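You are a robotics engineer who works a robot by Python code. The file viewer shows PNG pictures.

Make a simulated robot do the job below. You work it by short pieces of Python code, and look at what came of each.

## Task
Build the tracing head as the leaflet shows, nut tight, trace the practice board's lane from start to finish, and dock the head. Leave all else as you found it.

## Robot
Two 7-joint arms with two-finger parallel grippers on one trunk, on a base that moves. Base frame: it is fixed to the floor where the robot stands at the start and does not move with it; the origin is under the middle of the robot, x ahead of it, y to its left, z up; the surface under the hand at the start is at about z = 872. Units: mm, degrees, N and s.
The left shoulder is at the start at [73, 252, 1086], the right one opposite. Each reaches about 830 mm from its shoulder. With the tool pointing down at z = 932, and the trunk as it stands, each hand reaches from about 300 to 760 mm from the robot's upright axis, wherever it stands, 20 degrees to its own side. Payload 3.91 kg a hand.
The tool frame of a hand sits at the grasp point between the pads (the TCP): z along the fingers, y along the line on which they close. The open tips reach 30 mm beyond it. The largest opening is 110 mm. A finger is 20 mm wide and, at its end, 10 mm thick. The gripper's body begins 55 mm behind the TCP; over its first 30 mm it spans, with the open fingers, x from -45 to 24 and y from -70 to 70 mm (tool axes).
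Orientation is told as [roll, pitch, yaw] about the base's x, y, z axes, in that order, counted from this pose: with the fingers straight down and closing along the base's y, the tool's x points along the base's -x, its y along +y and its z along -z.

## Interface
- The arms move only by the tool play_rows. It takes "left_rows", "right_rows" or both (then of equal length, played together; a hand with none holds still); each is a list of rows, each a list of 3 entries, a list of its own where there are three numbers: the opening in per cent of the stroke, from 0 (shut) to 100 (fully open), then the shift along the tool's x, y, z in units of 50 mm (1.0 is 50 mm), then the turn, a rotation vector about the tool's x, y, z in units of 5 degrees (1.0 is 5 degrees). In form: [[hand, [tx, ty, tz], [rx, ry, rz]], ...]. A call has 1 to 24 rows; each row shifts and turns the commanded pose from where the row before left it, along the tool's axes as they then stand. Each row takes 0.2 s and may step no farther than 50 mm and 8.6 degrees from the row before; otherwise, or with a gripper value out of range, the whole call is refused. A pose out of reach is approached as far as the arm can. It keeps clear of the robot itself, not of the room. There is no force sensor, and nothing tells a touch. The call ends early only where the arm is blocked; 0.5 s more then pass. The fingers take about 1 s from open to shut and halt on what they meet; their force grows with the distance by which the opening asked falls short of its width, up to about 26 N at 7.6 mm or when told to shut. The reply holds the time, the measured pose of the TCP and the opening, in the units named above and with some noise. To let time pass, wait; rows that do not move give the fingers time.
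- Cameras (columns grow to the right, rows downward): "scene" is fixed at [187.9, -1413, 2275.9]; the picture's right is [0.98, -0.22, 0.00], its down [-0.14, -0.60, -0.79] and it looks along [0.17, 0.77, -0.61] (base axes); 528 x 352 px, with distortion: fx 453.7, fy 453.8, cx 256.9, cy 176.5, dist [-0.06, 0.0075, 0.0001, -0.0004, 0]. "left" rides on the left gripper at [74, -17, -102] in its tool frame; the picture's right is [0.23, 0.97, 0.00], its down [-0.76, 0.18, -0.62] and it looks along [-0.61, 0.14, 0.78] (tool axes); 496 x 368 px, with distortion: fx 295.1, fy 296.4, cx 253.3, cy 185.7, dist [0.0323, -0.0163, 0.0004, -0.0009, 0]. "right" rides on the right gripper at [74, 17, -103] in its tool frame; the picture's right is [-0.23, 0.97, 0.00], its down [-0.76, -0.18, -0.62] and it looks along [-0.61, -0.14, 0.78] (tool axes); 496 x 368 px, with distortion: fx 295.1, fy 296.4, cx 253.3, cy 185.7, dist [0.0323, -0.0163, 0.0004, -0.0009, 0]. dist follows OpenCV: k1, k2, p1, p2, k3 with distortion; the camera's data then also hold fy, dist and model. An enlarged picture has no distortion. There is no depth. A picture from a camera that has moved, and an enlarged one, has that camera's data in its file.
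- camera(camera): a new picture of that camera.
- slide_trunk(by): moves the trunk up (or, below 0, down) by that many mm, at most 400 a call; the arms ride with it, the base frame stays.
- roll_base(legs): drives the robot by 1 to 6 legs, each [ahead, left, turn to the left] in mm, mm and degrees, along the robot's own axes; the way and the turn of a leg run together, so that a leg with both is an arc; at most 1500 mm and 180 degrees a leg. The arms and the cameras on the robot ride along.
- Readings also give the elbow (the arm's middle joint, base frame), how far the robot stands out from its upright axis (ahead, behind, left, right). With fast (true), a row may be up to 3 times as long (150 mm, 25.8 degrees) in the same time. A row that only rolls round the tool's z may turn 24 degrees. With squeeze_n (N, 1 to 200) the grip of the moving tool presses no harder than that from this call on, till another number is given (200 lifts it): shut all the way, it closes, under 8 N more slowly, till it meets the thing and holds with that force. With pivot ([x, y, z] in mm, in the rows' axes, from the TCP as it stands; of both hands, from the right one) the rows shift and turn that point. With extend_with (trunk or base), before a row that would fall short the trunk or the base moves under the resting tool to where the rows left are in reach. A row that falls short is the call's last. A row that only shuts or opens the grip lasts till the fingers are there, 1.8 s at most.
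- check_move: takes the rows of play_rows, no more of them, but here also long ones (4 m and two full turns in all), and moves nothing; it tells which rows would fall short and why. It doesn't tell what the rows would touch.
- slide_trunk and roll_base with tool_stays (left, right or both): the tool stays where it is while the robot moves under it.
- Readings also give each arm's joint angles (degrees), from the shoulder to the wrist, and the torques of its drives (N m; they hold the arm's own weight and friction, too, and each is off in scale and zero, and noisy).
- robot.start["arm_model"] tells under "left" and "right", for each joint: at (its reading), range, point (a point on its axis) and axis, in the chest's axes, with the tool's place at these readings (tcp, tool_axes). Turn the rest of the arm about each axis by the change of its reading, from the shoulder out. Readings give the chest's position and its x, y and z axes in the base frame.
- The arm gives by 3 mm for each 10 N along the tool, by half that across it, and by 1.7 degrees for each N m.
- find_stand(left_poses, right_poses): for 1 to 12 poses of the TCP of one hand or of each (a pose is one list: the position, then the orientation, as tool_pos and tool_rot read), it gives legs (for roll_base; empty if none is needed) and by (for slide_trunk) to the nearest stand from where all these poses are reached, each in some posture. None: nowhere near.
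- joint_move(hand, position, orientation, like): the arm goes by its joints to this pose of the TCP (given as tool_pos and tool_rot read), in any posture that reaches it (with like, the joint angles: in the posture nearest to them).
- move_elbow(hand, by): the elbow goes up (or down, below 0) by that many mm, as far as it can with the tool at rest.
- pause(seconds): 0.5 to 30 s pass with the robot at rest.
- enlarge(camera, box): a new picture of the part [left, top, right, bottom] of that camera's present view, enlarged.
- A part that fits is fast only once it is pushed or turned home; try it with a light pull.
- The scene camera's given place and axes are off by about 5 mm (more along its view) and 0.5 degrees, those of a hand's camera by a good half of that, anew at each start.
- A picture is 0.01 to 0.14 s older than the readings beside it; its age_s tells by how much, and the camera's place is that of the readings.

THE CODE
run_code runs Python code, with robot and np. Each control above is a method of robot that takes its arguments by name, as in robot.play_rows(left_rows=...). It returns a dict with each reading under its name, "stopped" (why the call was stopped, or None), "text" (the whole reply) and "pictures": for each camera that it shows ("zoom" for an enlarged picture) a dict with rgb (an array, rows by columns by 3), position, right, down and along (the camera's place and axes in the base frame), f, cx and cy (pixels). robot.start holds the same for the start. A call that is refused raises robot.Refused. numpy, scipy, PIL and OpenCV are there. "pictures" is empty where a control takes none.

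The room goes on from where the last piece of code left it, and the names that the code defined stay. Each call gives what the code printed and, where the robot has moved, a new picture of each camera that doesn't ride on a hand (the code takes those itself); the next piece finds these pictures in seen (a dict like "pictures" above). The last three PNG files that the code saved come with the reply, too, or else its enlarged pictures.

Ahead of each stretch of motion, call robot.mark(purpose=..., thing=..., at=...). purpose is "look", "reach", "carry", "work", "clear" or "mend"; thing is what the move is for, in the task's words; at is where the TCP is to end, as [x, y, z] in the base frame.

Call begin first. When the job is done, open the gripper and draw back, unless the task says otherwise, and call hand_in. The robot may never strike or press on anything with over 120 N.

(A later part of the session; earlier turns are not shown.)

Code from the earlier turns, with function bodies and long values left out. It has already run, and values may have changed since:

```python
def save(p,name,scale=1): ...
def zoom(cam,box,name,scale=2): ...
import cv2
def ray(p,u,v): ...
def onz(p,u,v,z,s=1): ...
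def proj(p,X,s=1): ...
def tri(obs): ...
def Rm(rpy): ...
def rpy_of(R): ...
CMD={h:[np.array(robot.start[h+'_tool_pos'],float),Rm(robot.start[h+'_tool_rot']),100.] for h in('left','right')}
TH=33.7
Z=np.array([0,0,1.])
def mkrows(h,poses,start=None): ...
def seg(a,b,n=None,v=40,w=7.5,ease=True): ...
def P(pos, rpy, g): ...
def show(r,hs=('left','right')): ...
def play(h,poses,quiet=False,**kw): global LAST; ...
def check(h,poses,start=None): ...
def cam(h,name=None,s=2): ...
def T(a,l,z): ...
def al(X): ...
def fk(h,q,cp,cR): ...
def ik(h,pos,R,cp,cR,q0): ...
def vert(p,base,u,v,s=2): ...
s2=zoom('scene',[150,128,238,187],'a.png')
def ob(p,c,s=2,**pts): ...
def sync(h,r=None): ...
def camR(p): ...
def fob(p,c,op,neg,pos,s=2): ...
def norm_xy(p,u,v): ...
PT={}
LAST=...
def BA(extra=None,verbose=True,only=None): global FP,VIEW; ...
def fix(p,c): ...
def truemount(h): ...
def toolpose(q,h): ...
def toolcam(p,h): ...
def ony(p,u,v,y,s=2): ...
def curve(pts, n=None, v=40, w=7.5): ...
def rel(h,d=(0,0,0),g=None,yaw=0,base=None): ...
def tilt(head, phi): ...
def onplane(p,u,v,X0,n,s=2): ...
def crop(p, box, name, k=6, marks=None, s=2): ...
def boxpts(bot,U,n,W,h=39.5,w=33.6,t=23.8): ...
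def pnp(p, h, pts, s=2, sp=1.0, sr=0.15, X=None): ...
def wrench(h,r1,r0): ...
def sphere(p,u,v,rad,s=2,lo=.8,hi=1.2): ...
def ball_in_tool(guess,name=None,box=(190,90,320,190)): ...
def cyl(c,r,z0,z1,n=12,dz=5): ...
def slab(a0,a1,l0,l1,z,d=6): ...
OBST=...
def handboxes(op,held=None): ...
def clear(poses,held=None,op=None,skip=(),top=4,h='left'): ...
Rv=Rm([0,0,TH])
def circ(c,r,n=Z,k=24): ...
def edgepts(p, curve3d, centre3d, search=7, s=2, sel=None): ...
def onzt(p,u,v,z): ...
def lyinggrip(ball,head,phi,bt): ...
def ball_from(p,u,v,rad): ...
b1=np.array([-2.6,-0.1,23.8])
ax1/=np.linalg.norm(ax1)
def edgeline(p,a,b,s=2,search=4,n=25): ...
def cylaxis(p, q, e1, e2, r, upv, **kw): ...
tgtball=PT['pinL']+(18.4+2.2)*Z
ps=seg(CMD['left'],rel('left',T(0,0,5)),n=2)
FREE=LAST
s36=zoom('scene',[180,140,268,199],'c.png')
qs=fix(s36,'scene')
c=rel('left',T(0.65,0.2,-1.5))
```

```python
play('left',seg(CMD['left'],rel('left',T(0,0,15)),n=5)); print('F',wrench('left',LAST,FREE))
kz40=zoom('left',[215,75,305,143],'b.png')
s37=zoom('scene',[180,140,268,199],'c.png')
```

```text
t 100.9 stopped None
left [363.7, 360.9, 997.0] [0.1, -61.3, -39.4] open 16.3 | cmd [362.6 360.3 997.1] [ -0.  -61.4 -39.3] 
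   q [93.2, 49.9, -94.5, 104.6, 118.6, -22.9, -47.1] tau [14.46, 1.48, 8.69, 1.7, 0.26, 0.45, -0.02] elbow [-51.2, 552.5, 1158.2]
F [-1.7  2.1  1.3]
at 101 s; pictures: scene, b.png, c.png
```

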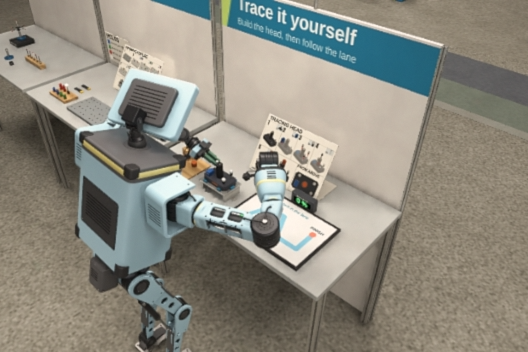

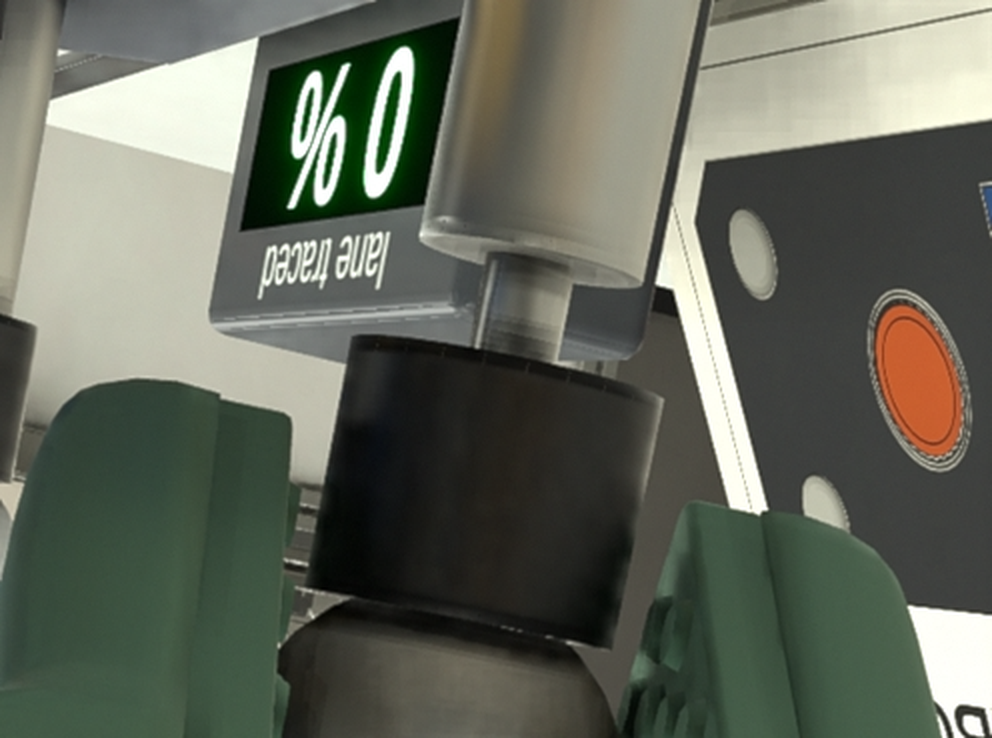

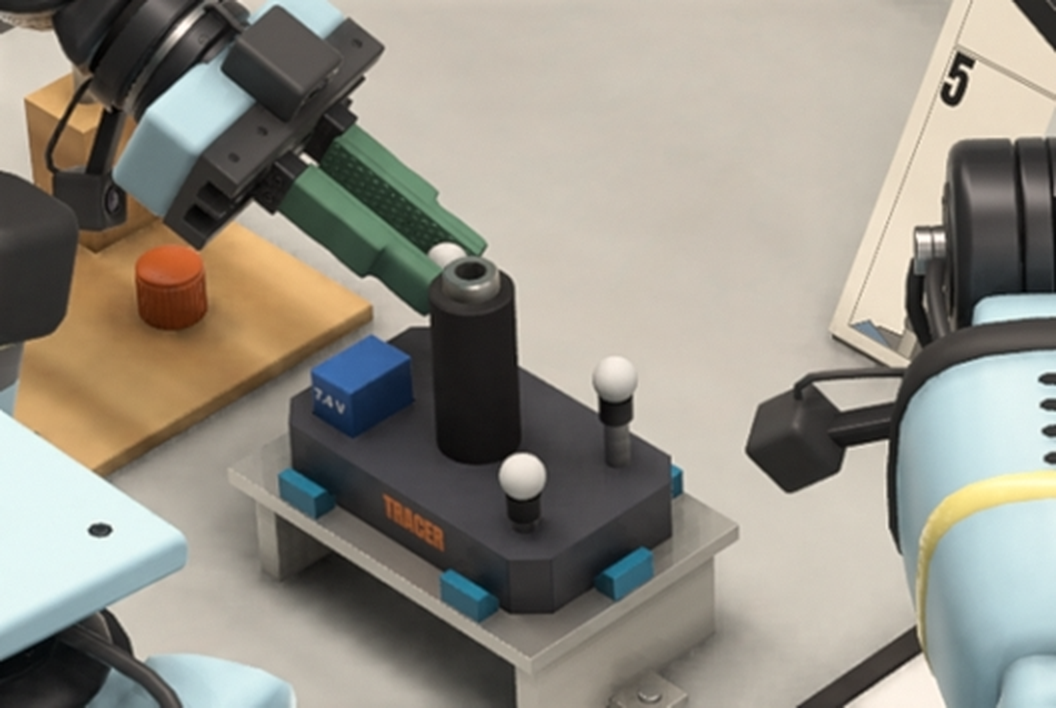

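```python
ps=seg(CMD['left'],rel('left',T(0,0,7.5)),n=3); play('left',ps+ps[-1:]); FREE=LAST
kz41=zoom('left',[215,85,305,153],'b.png')
s38=zoom('scene',[180,140,268,199],'c.png'); qs=fix(s38,'scene')
crop(qs,(410,200,540,320),'c.png',6,[(circ(tgtball,8.9,tgtball-qs['position']),(255,0,0)),(circ(PT['hole'],6),(0,255,0))])
def marker_marks(b,upv,col=(255,0,0)):
    base=b-18.4*upv; q=toolcam(kz41,'left')
    return [(circ(base+0.4*upv,7,upv,48),col),(circ(base+11.6*upv,7,upv,48),col),(circ(b,8.9,b-q['position'],48),col)]
bt,_=ball_in_tool(b1,box=(200,100,310,183))
crop(toolcam(kz41,'left'),(230,150,740,738),'a.png',1.6,marker_marks(b1,ax1))
```

```text
t 101.8 stopped None
left [364.4, 360.3, 1005.4] [0.1, -61.3, -39.4] open 16.3 | cmd [ 362.6  360.3 1004.6] [ -0.  -61.4 -39.3] 
   q [94.3, 50.1, -94.6, 105.2, 118.1, -23.2, -45.7] tau [14.61, 1.16, 8.84, 1.41, 0.27, 0.49, 0.0] elbow [-56.4, 553.1, 1163.6]
ball in tool [-8.5  2.7 30.7] fit 2.94 | on y=0: [ 1.9  0.  13.5]
at 102 s; pictures: scene, b.png, c.png, a.png
```

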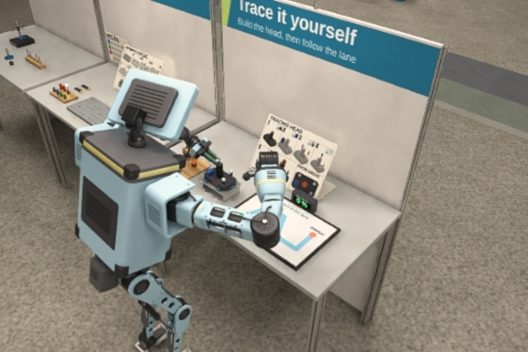

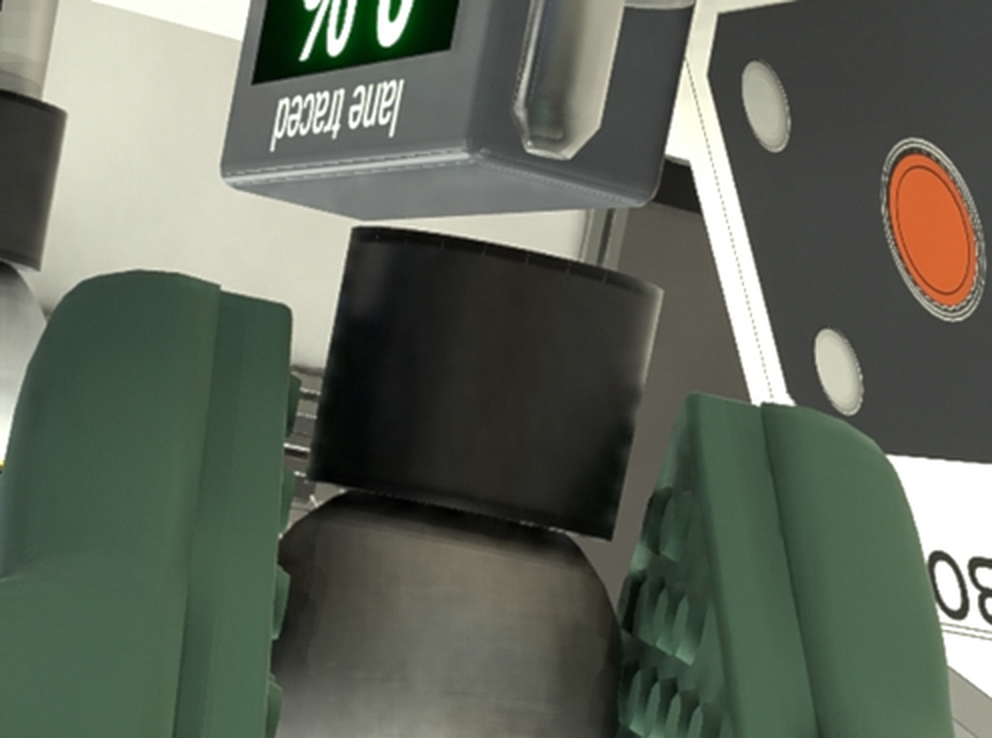

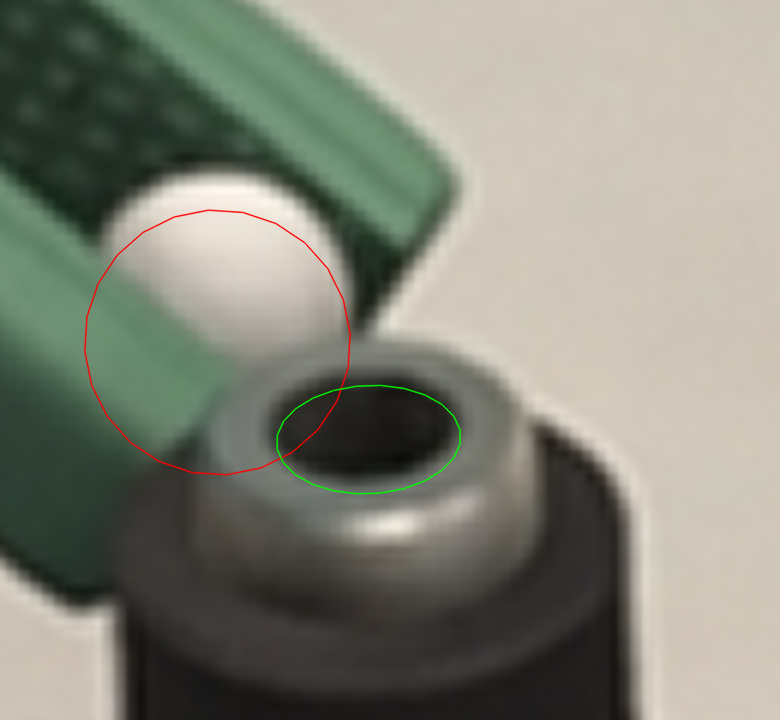

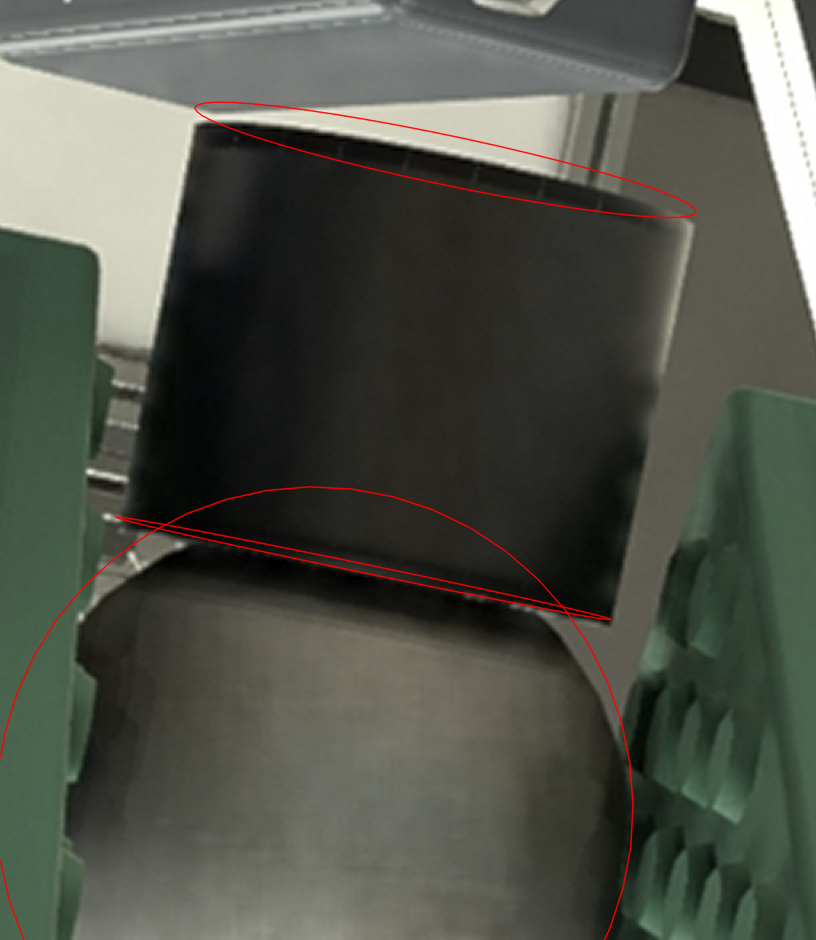

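```python
c=rel('left',T(0.75,0.2,-2)); play('left',[c,c,c],quiet=True); FREE=LAST
kz42=zoom('left',[215,75,305,143],'a.png')
s39=zoom('scene',[180,140,268,199],'c.png'); qs=fix(s39,'scene')
crop(qs,(410,200,540,320),'c.png',6,[(circ(tgtball,8.9,tgtball-qs['position']),(255,0,0)),(circ(PT['hole'],6),(0,255,0))])
q=toolcam(kz42,'left')
```

```text
at 103 s; pictures: scene, a.png, c.png
```

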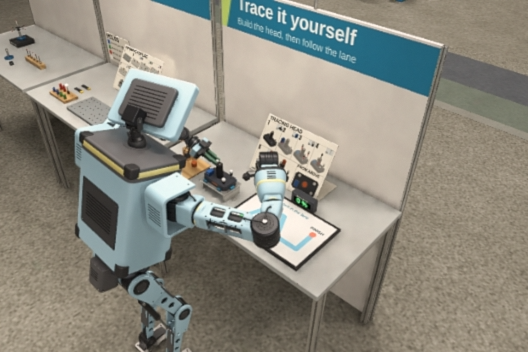

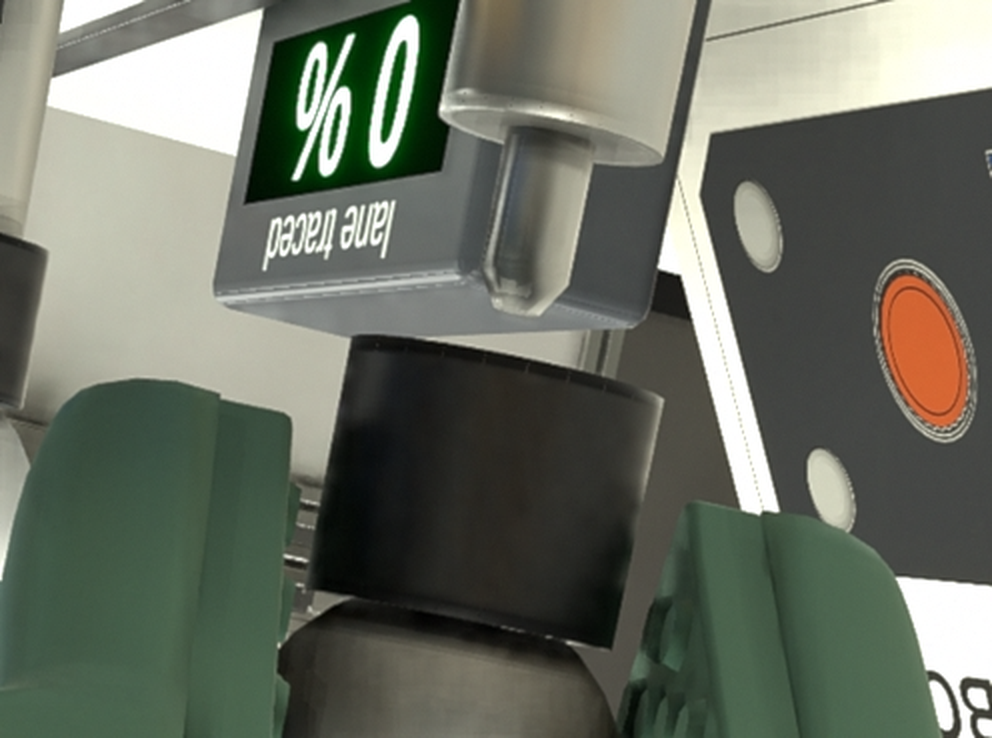

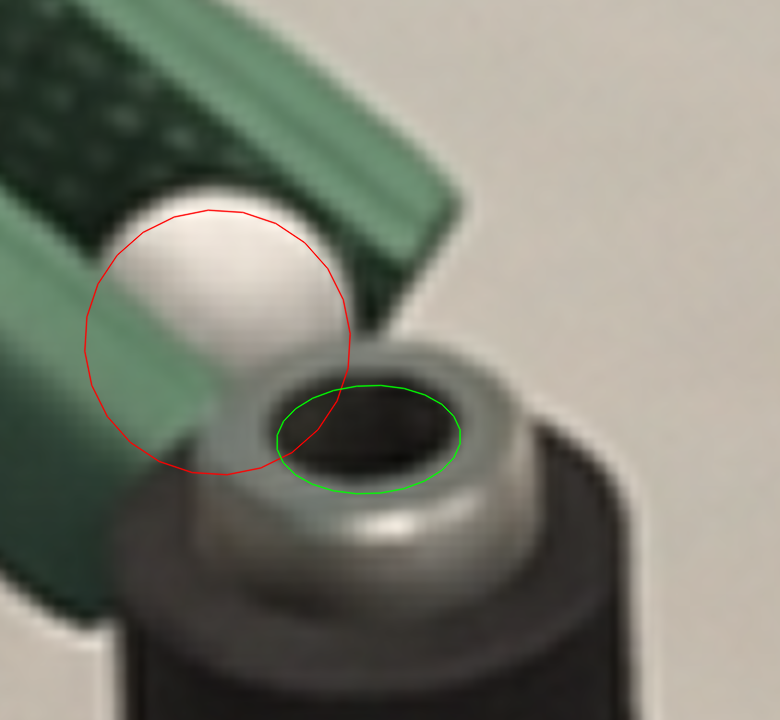

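```python
robot.mark(purpose='work',thing='marker',at=list(CMD['left'][0]-11*Z))
zs=CMD['left'][0][2]-10.6
play('left',seg(CMD['left'],rel('left',(0,0,-10.6)),n=5,ease=False),quiet=True); print('F',wrench('left',LAST,FREE))
kz43=zoom('left',[215,75,305,143],'a.png')
ps=seg(CMD['left'],rel('left',T(0,0,-12)),n=5,ease=False); play('left',ps+ps[-1:]*3); print('F',wrench('left',LAST,FREE))
kz44=zoom('left',[215,75,305,143],'b.png')
ps=seg(CMD['left'],rel('left',T(0,0,13)),n=5); play('left',ps+ps[-1:]); print('F',wrench('left',LAST,FREE))
kz45=zoom('left',[215,75,305,143],'c.png')
```

```text
F [ 0.   1.6 -1.9]
t 105.5 stopped None
left [364.6, 361.2, 991.1] [1.2, -62.8, -40.1] open 16.3 | cmd [363.1 360.9 980. ] [ -0.  -61.4 -39.3] 
   q [89.8, 49.7, -91.9, 103.7, 119.2, -22.4, -50.0] tau [5.3, 1.54, -0.76, -0.66, -0.89, -1.71, 0.06] elbow [-53.3, 550.3, 1146.4]
F [ -0.6   1.2 -19.7]
t 106.9 stopped None
left [365.2, 360.3, 990.1] [0.4, -61.2, -39.4] open 16.3 | cmd [363.1 360.9 993. ] [ -0.  -61.4 -39.3] 
   q [93.1, 49.5, -94.8, 104.2, 118.6, -22.6, -47.6] tau [17.05, 1.36, 9.67, 1.78, 0.41, 0.92, 0.13] elbow [-51.5, 551.0, 1153.6]
F [-1.   2.9  4.5]
at 107 s; pictures: scene, a.png, b.png, c.png
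```

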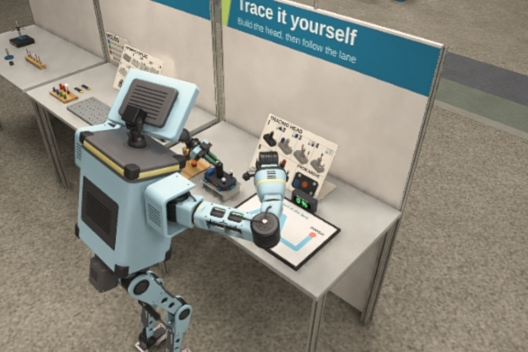

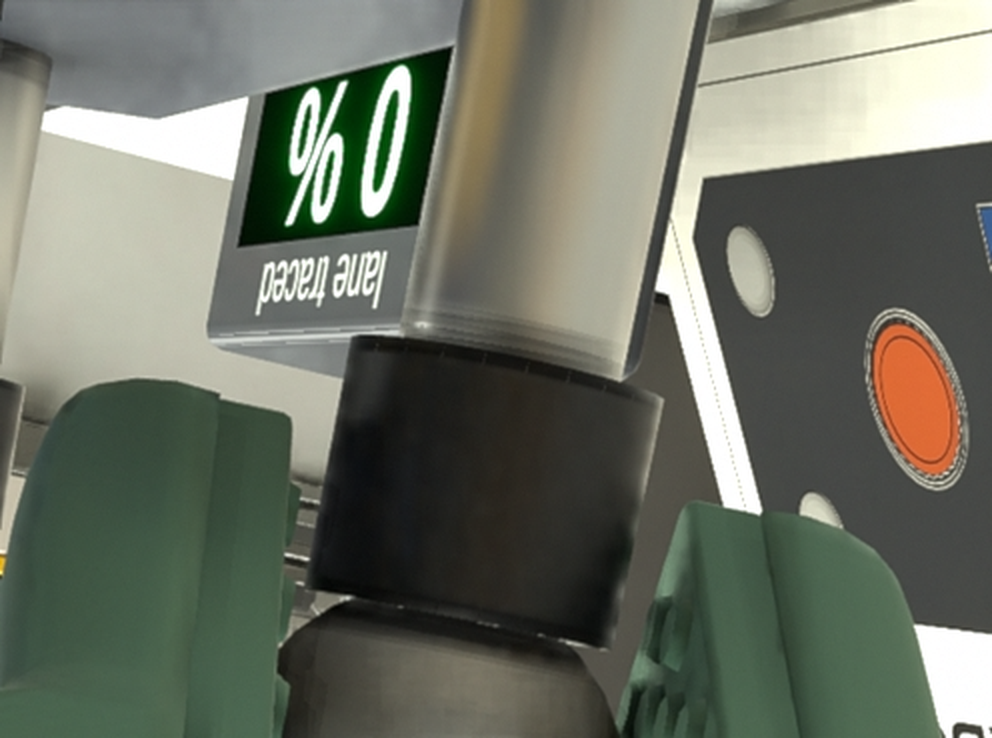

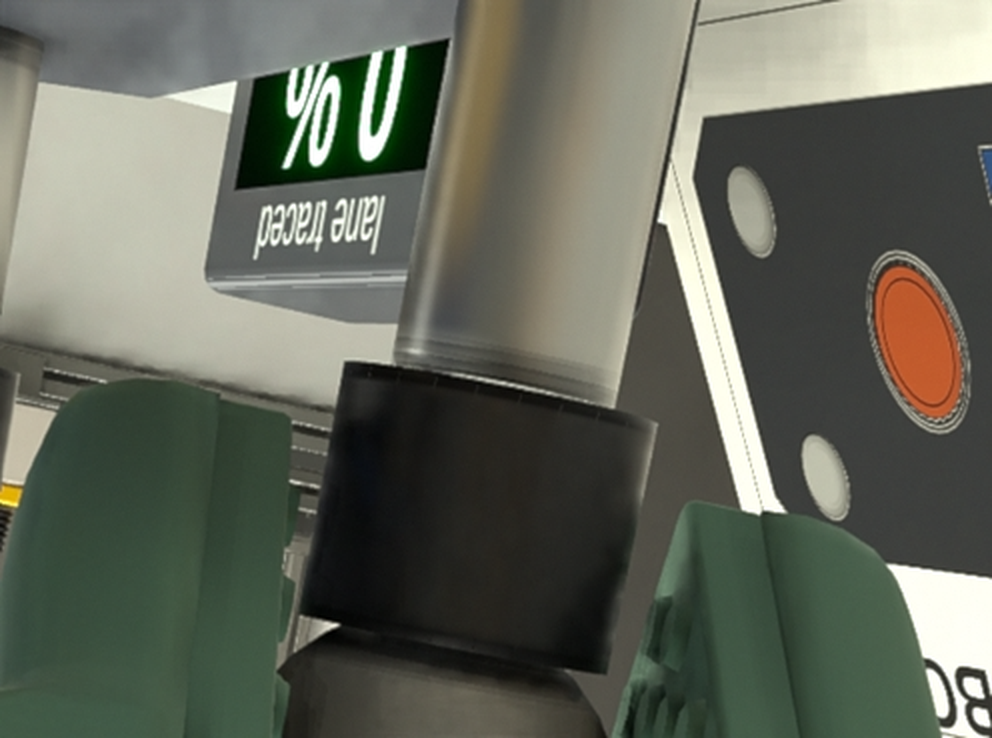

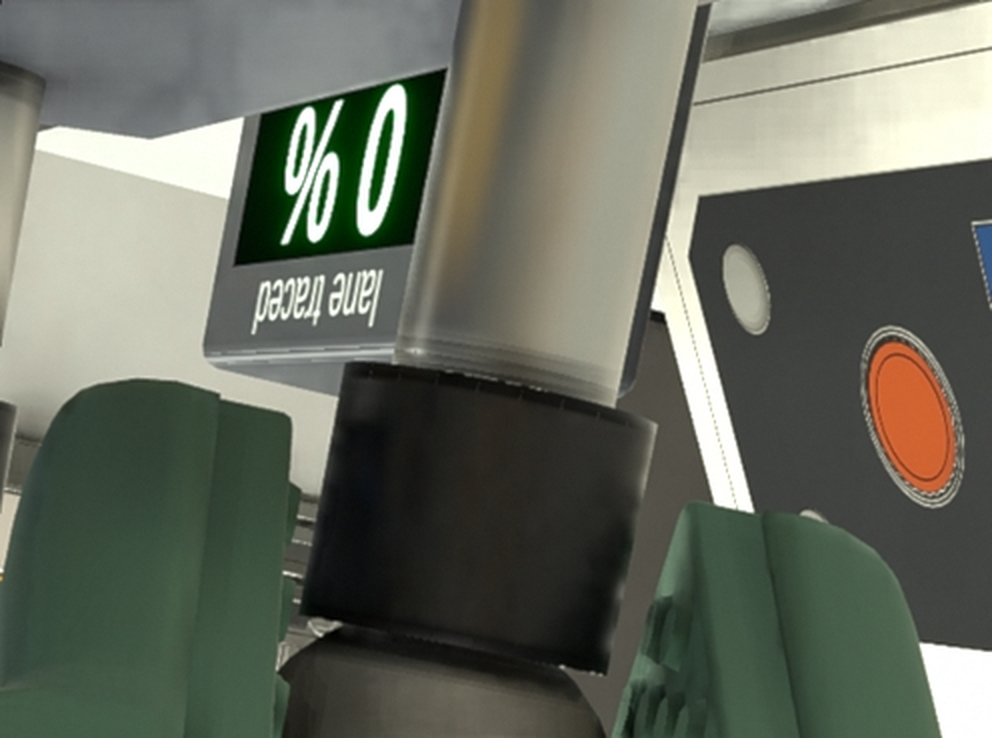

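```python
s40=zoom('scene',[180,140,268,199],'c.png'); qs=fix(s40,'scene')
crop(qs,(410,200,540,320),'a.png',6,[(circ(PT['hole'],6),(0,255,0))])
def shift(p0,p1,box,s=2):
    x0,y0,x1,y1=[int(v/s) for v in box]; g=lambda p:cv2.cvtColor(p['rgb'],cv2.COLOR_RGB2GRAY).astype(np.float32)
    t=g(p0)[y0:y1,x0:x1]; W=np.array([[1,0,x0],[0,1,y0]],np.float32)
    _,W=cv2.findTransformECC(t,g(p1),W,cv2.MOTION_TRANSLATION,(3,100,1e-6),None,3); return (W[:,2]-[x0,y0])
for nm,box in dict(dock=(500,600,740,690),battery=(300,340,400,440),markF=(585,350,650,440),markN=(490,445,555,530),label=(370,485,460,560)).items():
    print(nm,np.round(shift(s39,s40,box),2).tolist(),np.round(shift(s39,s37,box),2).tolist())
```

```text
dock [-0.03, 0.08] [0.05, -0.03]
battery [0.54, -0.23] [0.06, 0.07]
markF [0.36, -0.01] [-0.03, -0.08]
markN [0.18, 0.06] [-0.04, 0.05]
label [0.25, -0.3] [0.02, -0.08]
at 107 s; pictures: c.png, a.png
```

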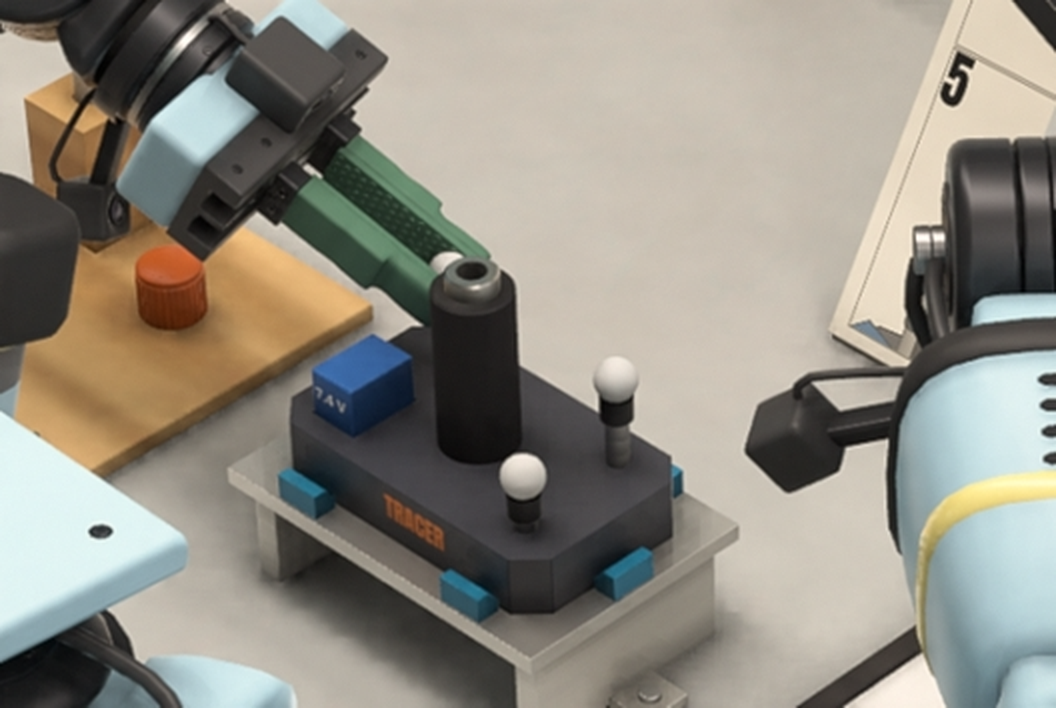

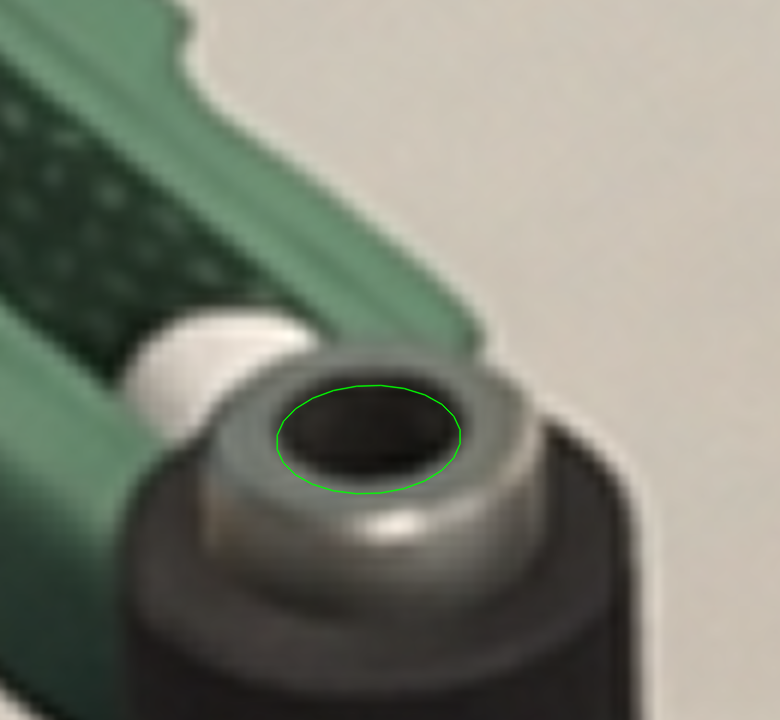

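```python
c=rel('left',T(0,0,1.6)); play('left',[c,c]); print('F',wrench('left',LAST,FREE))
kz46=zoom('left',[215,75,305,143],'b.png')
s41=zoom('scene',[180,140,268,199],'c.png')
for nm,box in dict(dock=(500,600,740,690),battery=(300,340,400,440),markF=(585,350,650,440),markN=(490,445,555,530),label=(370,485,460,560)).items():
    print(nm,np.round(shift(s39,s41,box),2).tolist())
```

```text
t 107.4 stopped None
left [365.1, 360.5, 992.5] [0.4, -61.0, -39.5] open 16.3 | cmd [363.1 360.9 994.6] [ -0.  -61.4 -39.3] 
   q [93.5, 49.5, -95.0, 104.3, 118.3, -22.7, -47.0] tau [17.33, 1.16, 10.38, 1.47, 0.47, 1.27, 0.11] elbow [-49.5, 552.7, 1158.4]
F [0.6 1.9 5.1]
dock [0.0, -0.14]
battery [0.75, -1.7]
markF [0.7, -0.42]
markN [0.38, -0.31]
label [0.16, -1.22]
at 107 s; pictures: scene, b.png, c.png
```

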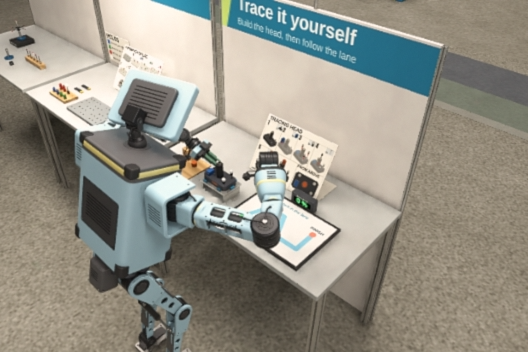

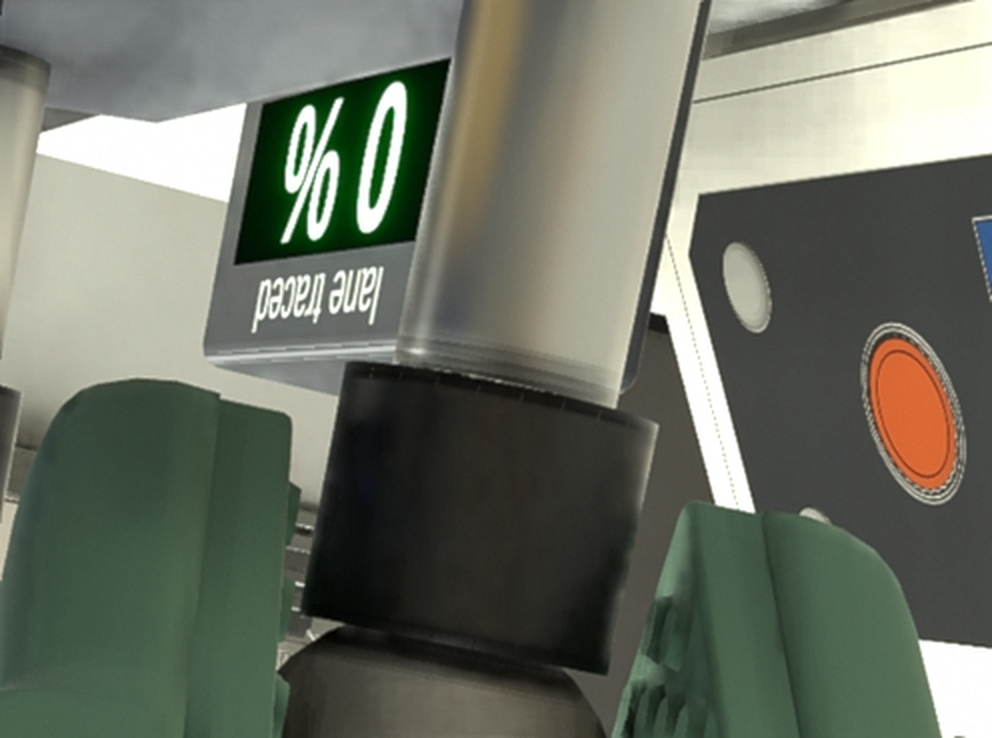

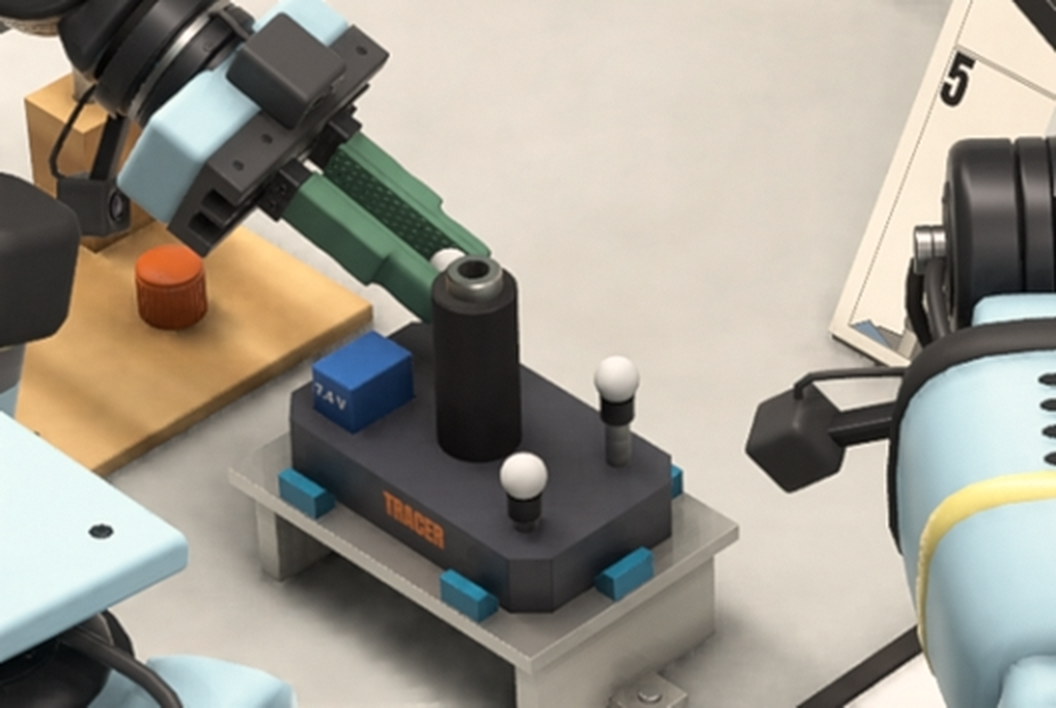

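```python
OBST['markL']=cyl((511,78.6),9,964,993)
robot.mark(purpose='clear',thing='marker',at=list(CMD['left'][0]+T(-20,40,60)))
c=rel('left',(0,0,-2.5)); c1=rel('left',(0,0,-4.5)); c2=rel('left',g=28,base=c1)
play('left',[c,c1,c2],quiet=True)
qs=fix(s2,'scene'); c=onz(qs,451,242,PT['stNRt'][2],2); top=vert(qs,c,431,31); print('pen at stand',al(c),'top',al(top),'cap bottom',al(vert(qs,c,433,60)))
print('widths',[np.linalg.norm(onplane(qs,a,v,c,qs['along'])-onplane(qs,b,v,c,qs['along'])) for a,b,v in((415,447,45),(423,451,120))])
pen=T(533.4,340.4,1043)
pre=pen+(16+30)*Z
ps=curve([CMD['left'],rel('left',T(-15,45,70)),P(T(490,230,1130),tilt(TH-35,-25),32),P(pre+T(-5,-10,40),Rv,32),P(pre,Rv,32)],v=42,w=8); ps+=ps[-1:]
clear(ps,skip=('markL','postL')); r=check('left',ps)
g=P(pen+16*Z,Rv,0); up=P(pen+180*Z,Rv,0); ov=P(PT['hole']+195*Z,Rv,0); dn=P(PT['hole']+30*Z,Rv,0)
check('left',[P(pre,Rv,32),g,up,ov,dn])
```

```text
pen at stand [533.1 340.7 933.4] top [ 533.6  340.4 1042.3] cap bottom [ 533.3  340.6 1027.7]
widths [np.float64(14.069659837977023), np.float64(12.310952358229875)]
[(('battery', 'f-'), (17.4, 0)), (('pen', 'f+'), (17.4, 15)), (('pen', 'f-'), (17.5, 15)), (('barrel', 'f-'), (27.1, 0))] of 17
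every row is in reach
every row is in reach
at 108 s; pictures: scene
```

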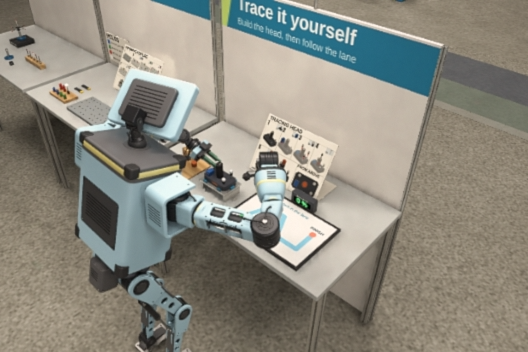

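```python
robot.mark(purpose='reach',thing='pen',at=list(pen+16*Z))
play('left',ps)
L15=cam('left','a.png')
pz1=zoom('left',[190,70,330,175],'b.png')
s42=zoom('scene',[160,115,248,174],'c.png')
```

```text
t 112.1 stopped None
left [258.2, 580.5, 1088.2] [0.1, 0.0, 33.7] open 31.3 | cmd [ 254.9  579.2 1089. ] [ 0.   0.  33.7] 
   q [133.6, 46.5, -119.8, 84.7, 108.7, -82.2, 31.9] tau [16.19, -3.96, 7.09, -2.06, 0.05, -0.07, -0.03] elbow [-44.9, 542.9, 1312.4]
at 112 s; pictures: scene, a.png, b.png, c.png
```

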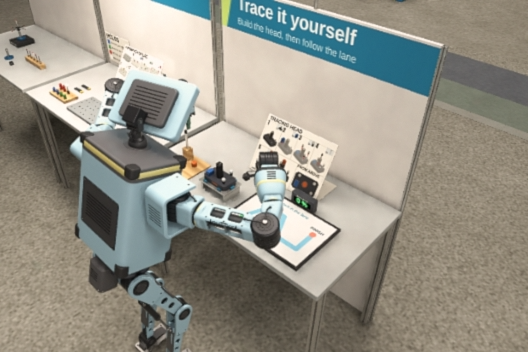

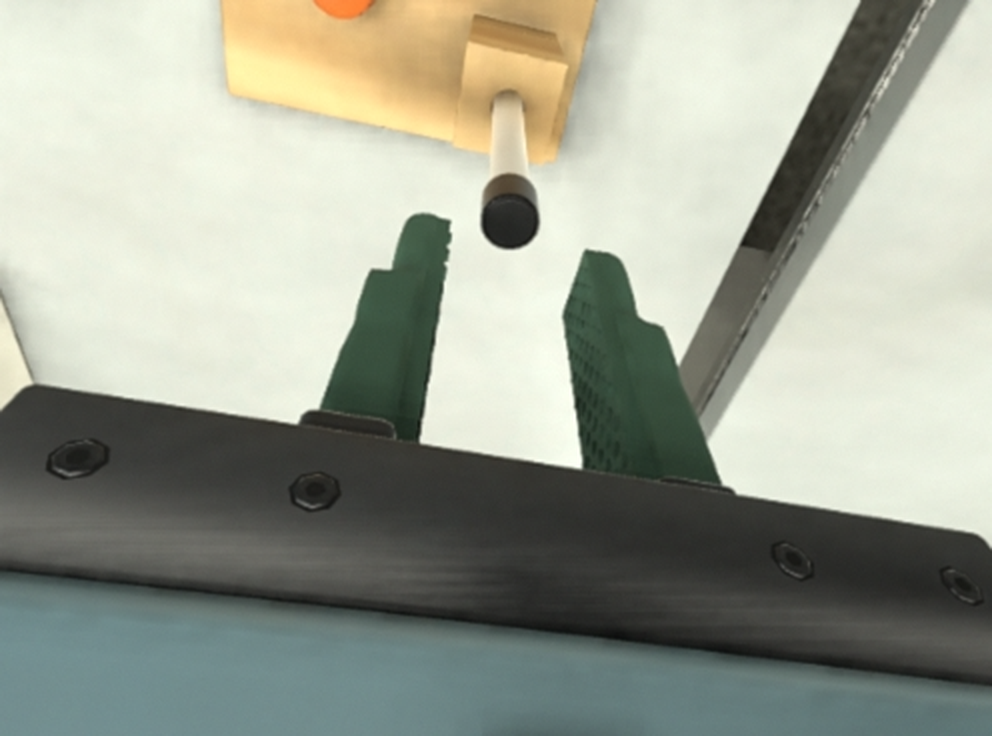

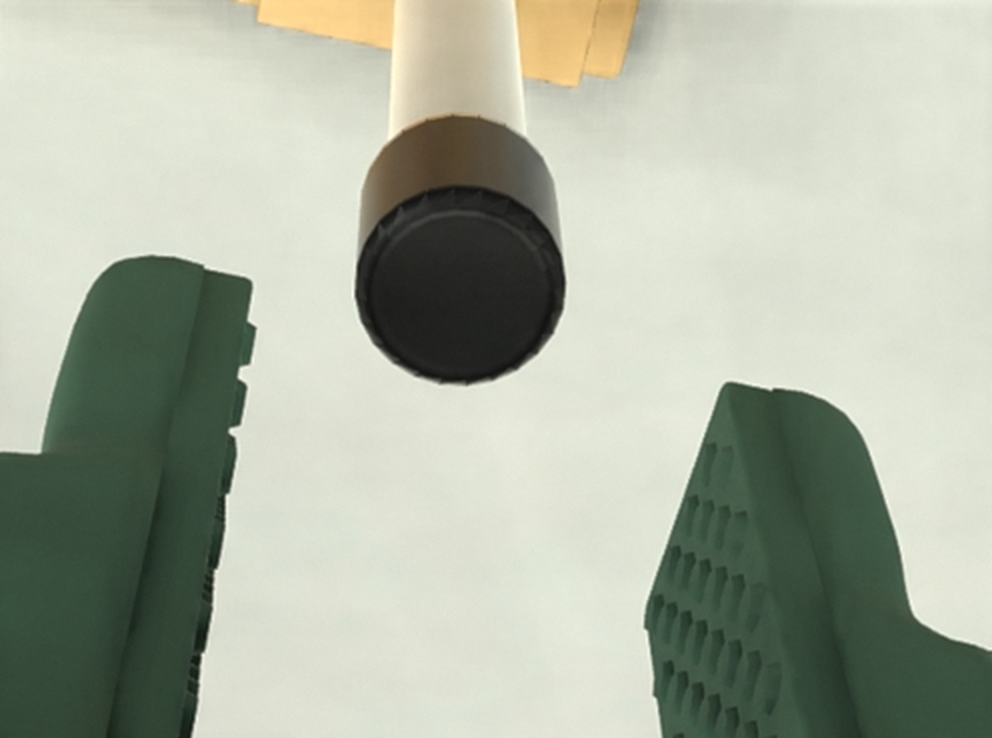

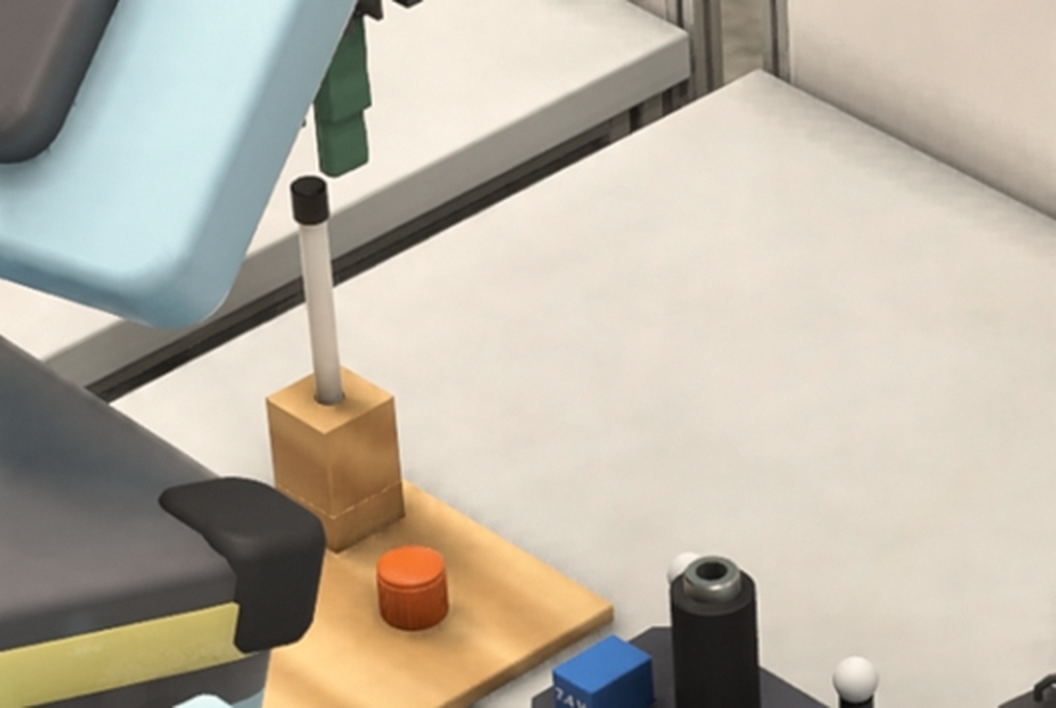

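```python
qh=fix(pz1,'left'); qs=fix(s42,'scene'); tp,tR=toolpose(qh,'left'); print('tool',al(tp),rpy_of(tR),'cmd',al(CMD['left'][0]))
X,e=tri([(qh,461,292,2),(qs,308,186,2)]); print('top',al(X),e,'in tool',tR.T@(X-tp))
print('cap dia',np.linalg.norm(onz(qh,355,290,X[2]-1,2)-onz(qh,566,290,X[2]-1,2)))
Xb,e=tri([(fix(L15,'left'),507,104,2),(qs,329,395,2)]); print('at stand',al(Xb),e)
for z in(1028,1029,1030,1031): print(z,al(onz(qh,460,115,z,2)))
print('shaft',al(cylaxis(pz1,qh,((395,10),(390,125)),((516,10),(525,125)),5.5,Z)), np.linalg.norm(onz(qh,394,15,1003,2)-onz(qh,517,15,1003,2)))
```

```text
tool [ 536.7  341.1 1088.9] [ 0.1  0.2 33.8] cmd [ 533.4  340.4 1089. ]
top [ 531.8  340.2 1043.3] [0.21, 0.21] in tool [ 4.7 -1.  45.6]
cap dia 15.902085516614523
at stand [530.3 339.1 936.7] [0.72, 0.72]
1028 [ 524.1  338.5 1028. ]
1029 [ 523.7  338.4 1029. ]
1030 [ 523.3  338.3 1030. ]
1031 [ 523.   338.2 1031. ]
shaft [ 526.1  338.8 1190. ] 10.791432984745727
at 112 s; pictures: none, as the robot has not moved
```

```python
ps=seg(CMD['left'],rel('left',CMD['left'][1]@np.array([3.3,-1.0,29.0]),g=24),n=4); play('left',ps+ps[-1:])
pz2=zoom('left',[190,90,330,195],'b.png')
```

```text
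t 113.3 stopped None
left [255.2, 577.5, 1058.4] [0.2, 0.1, 33.7] open 23.7 | cmd [ 252.7  576.5 1060. ] [ 0.   0.  33.7] 
   q [131.0, 47.1, -120.8, 86.8, 107.0, -78.8, 33.3] tau [15.4, -2.79, 7.62, -1.66, -0.07, 0.05, -0.03] elbow [-47.3, 546.8, 1301.7]
at 113 s; pictures: scene, b.png
```

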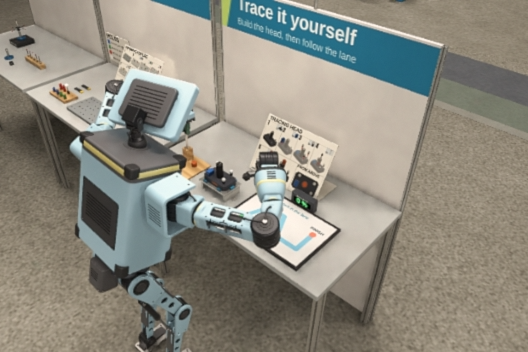

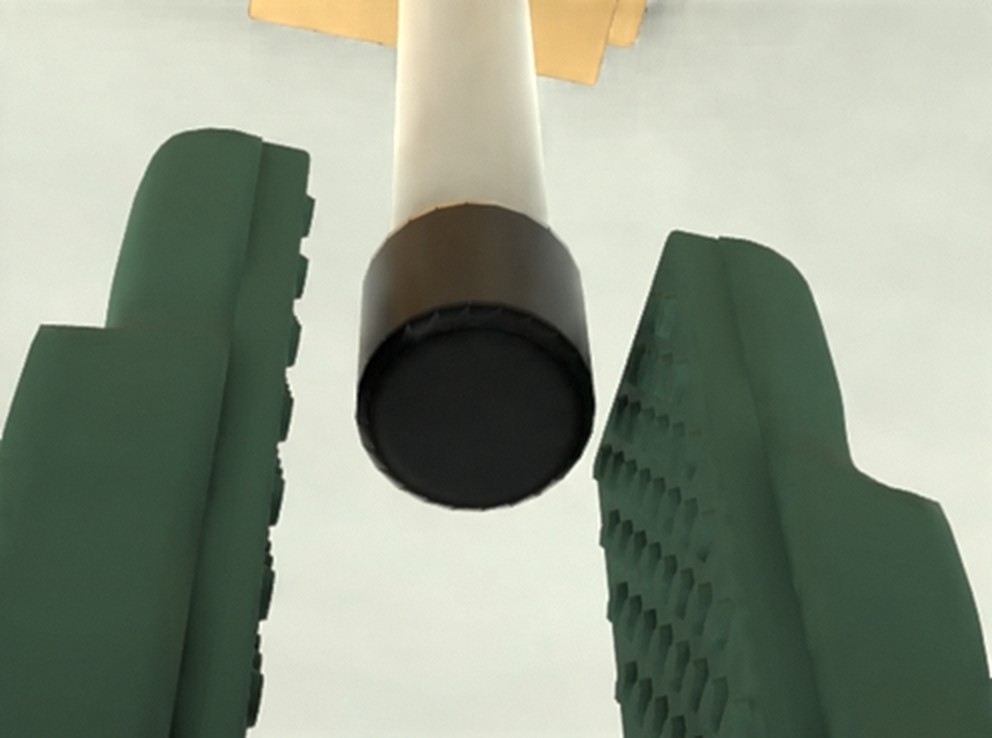

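```python
ct=onzt(pz2,476,413,16.6); print(ct,np.linalg.norm(onzt(pz2,356,410,17.6)-onzt(pz2,596,410,17.6)))
if abs(ct[1])<1 and abs(ct[0])<3:
    play('left',[rel('left',g=0)],squeeze_n=12); FREE=LAST
    if 13<LAST['left_opening']<17.5:
        robot.mark(purpose='carry',thing='pen',at=list(PT['hole']+30*Z))
        play('left',seg(CMD['left'],rel('left',(0,0,85)),n=7)); print('F',wrench('left',LAST,FREE))
    pz3=zoom('left',[180,0,340,180],'b.png')
    s43=zoom('scene',[160,115,248,174],'c.png')
```

```text
[ 0.3  0.9 16.6] 15.874332436070409
t 114.4 stopped None
left [255.1, 577.6, 1058.3] [0.2, 0.1, 33.8] open 15.2 | cmd [ 252.7  576.5 1060. ] [ 0.   0.  33.7] 
   q [130.9, 47.1, -120.8, 86.8, 107.0, -78.8, 33.3] tau [16.54, -3.0, 7.59, -1.67, -0.03, -0.04, -0.04] elbow [-47.3, 546.8, 1301.7]
t 116.2 stopped None
left [255.0, 576.6, 1143.3] [0.1, 0.2, 33.8] open 15.1 | cmd [ 252.7  576.5 1145. ] [ 0.   0.  33.7] 
   q [137.0, 45.7, -118.0, 83.0, 111.2, -88.0, 31.4] tau [16.19, -4.25, 7.77, -2.29, 0.03, -0.07, -0.03] elbow [-51.6, 532.2, 1335.8]
F [ 0.1 -0.3  0.3]
at 116 s; pictures: scene, b.png, c.png
```

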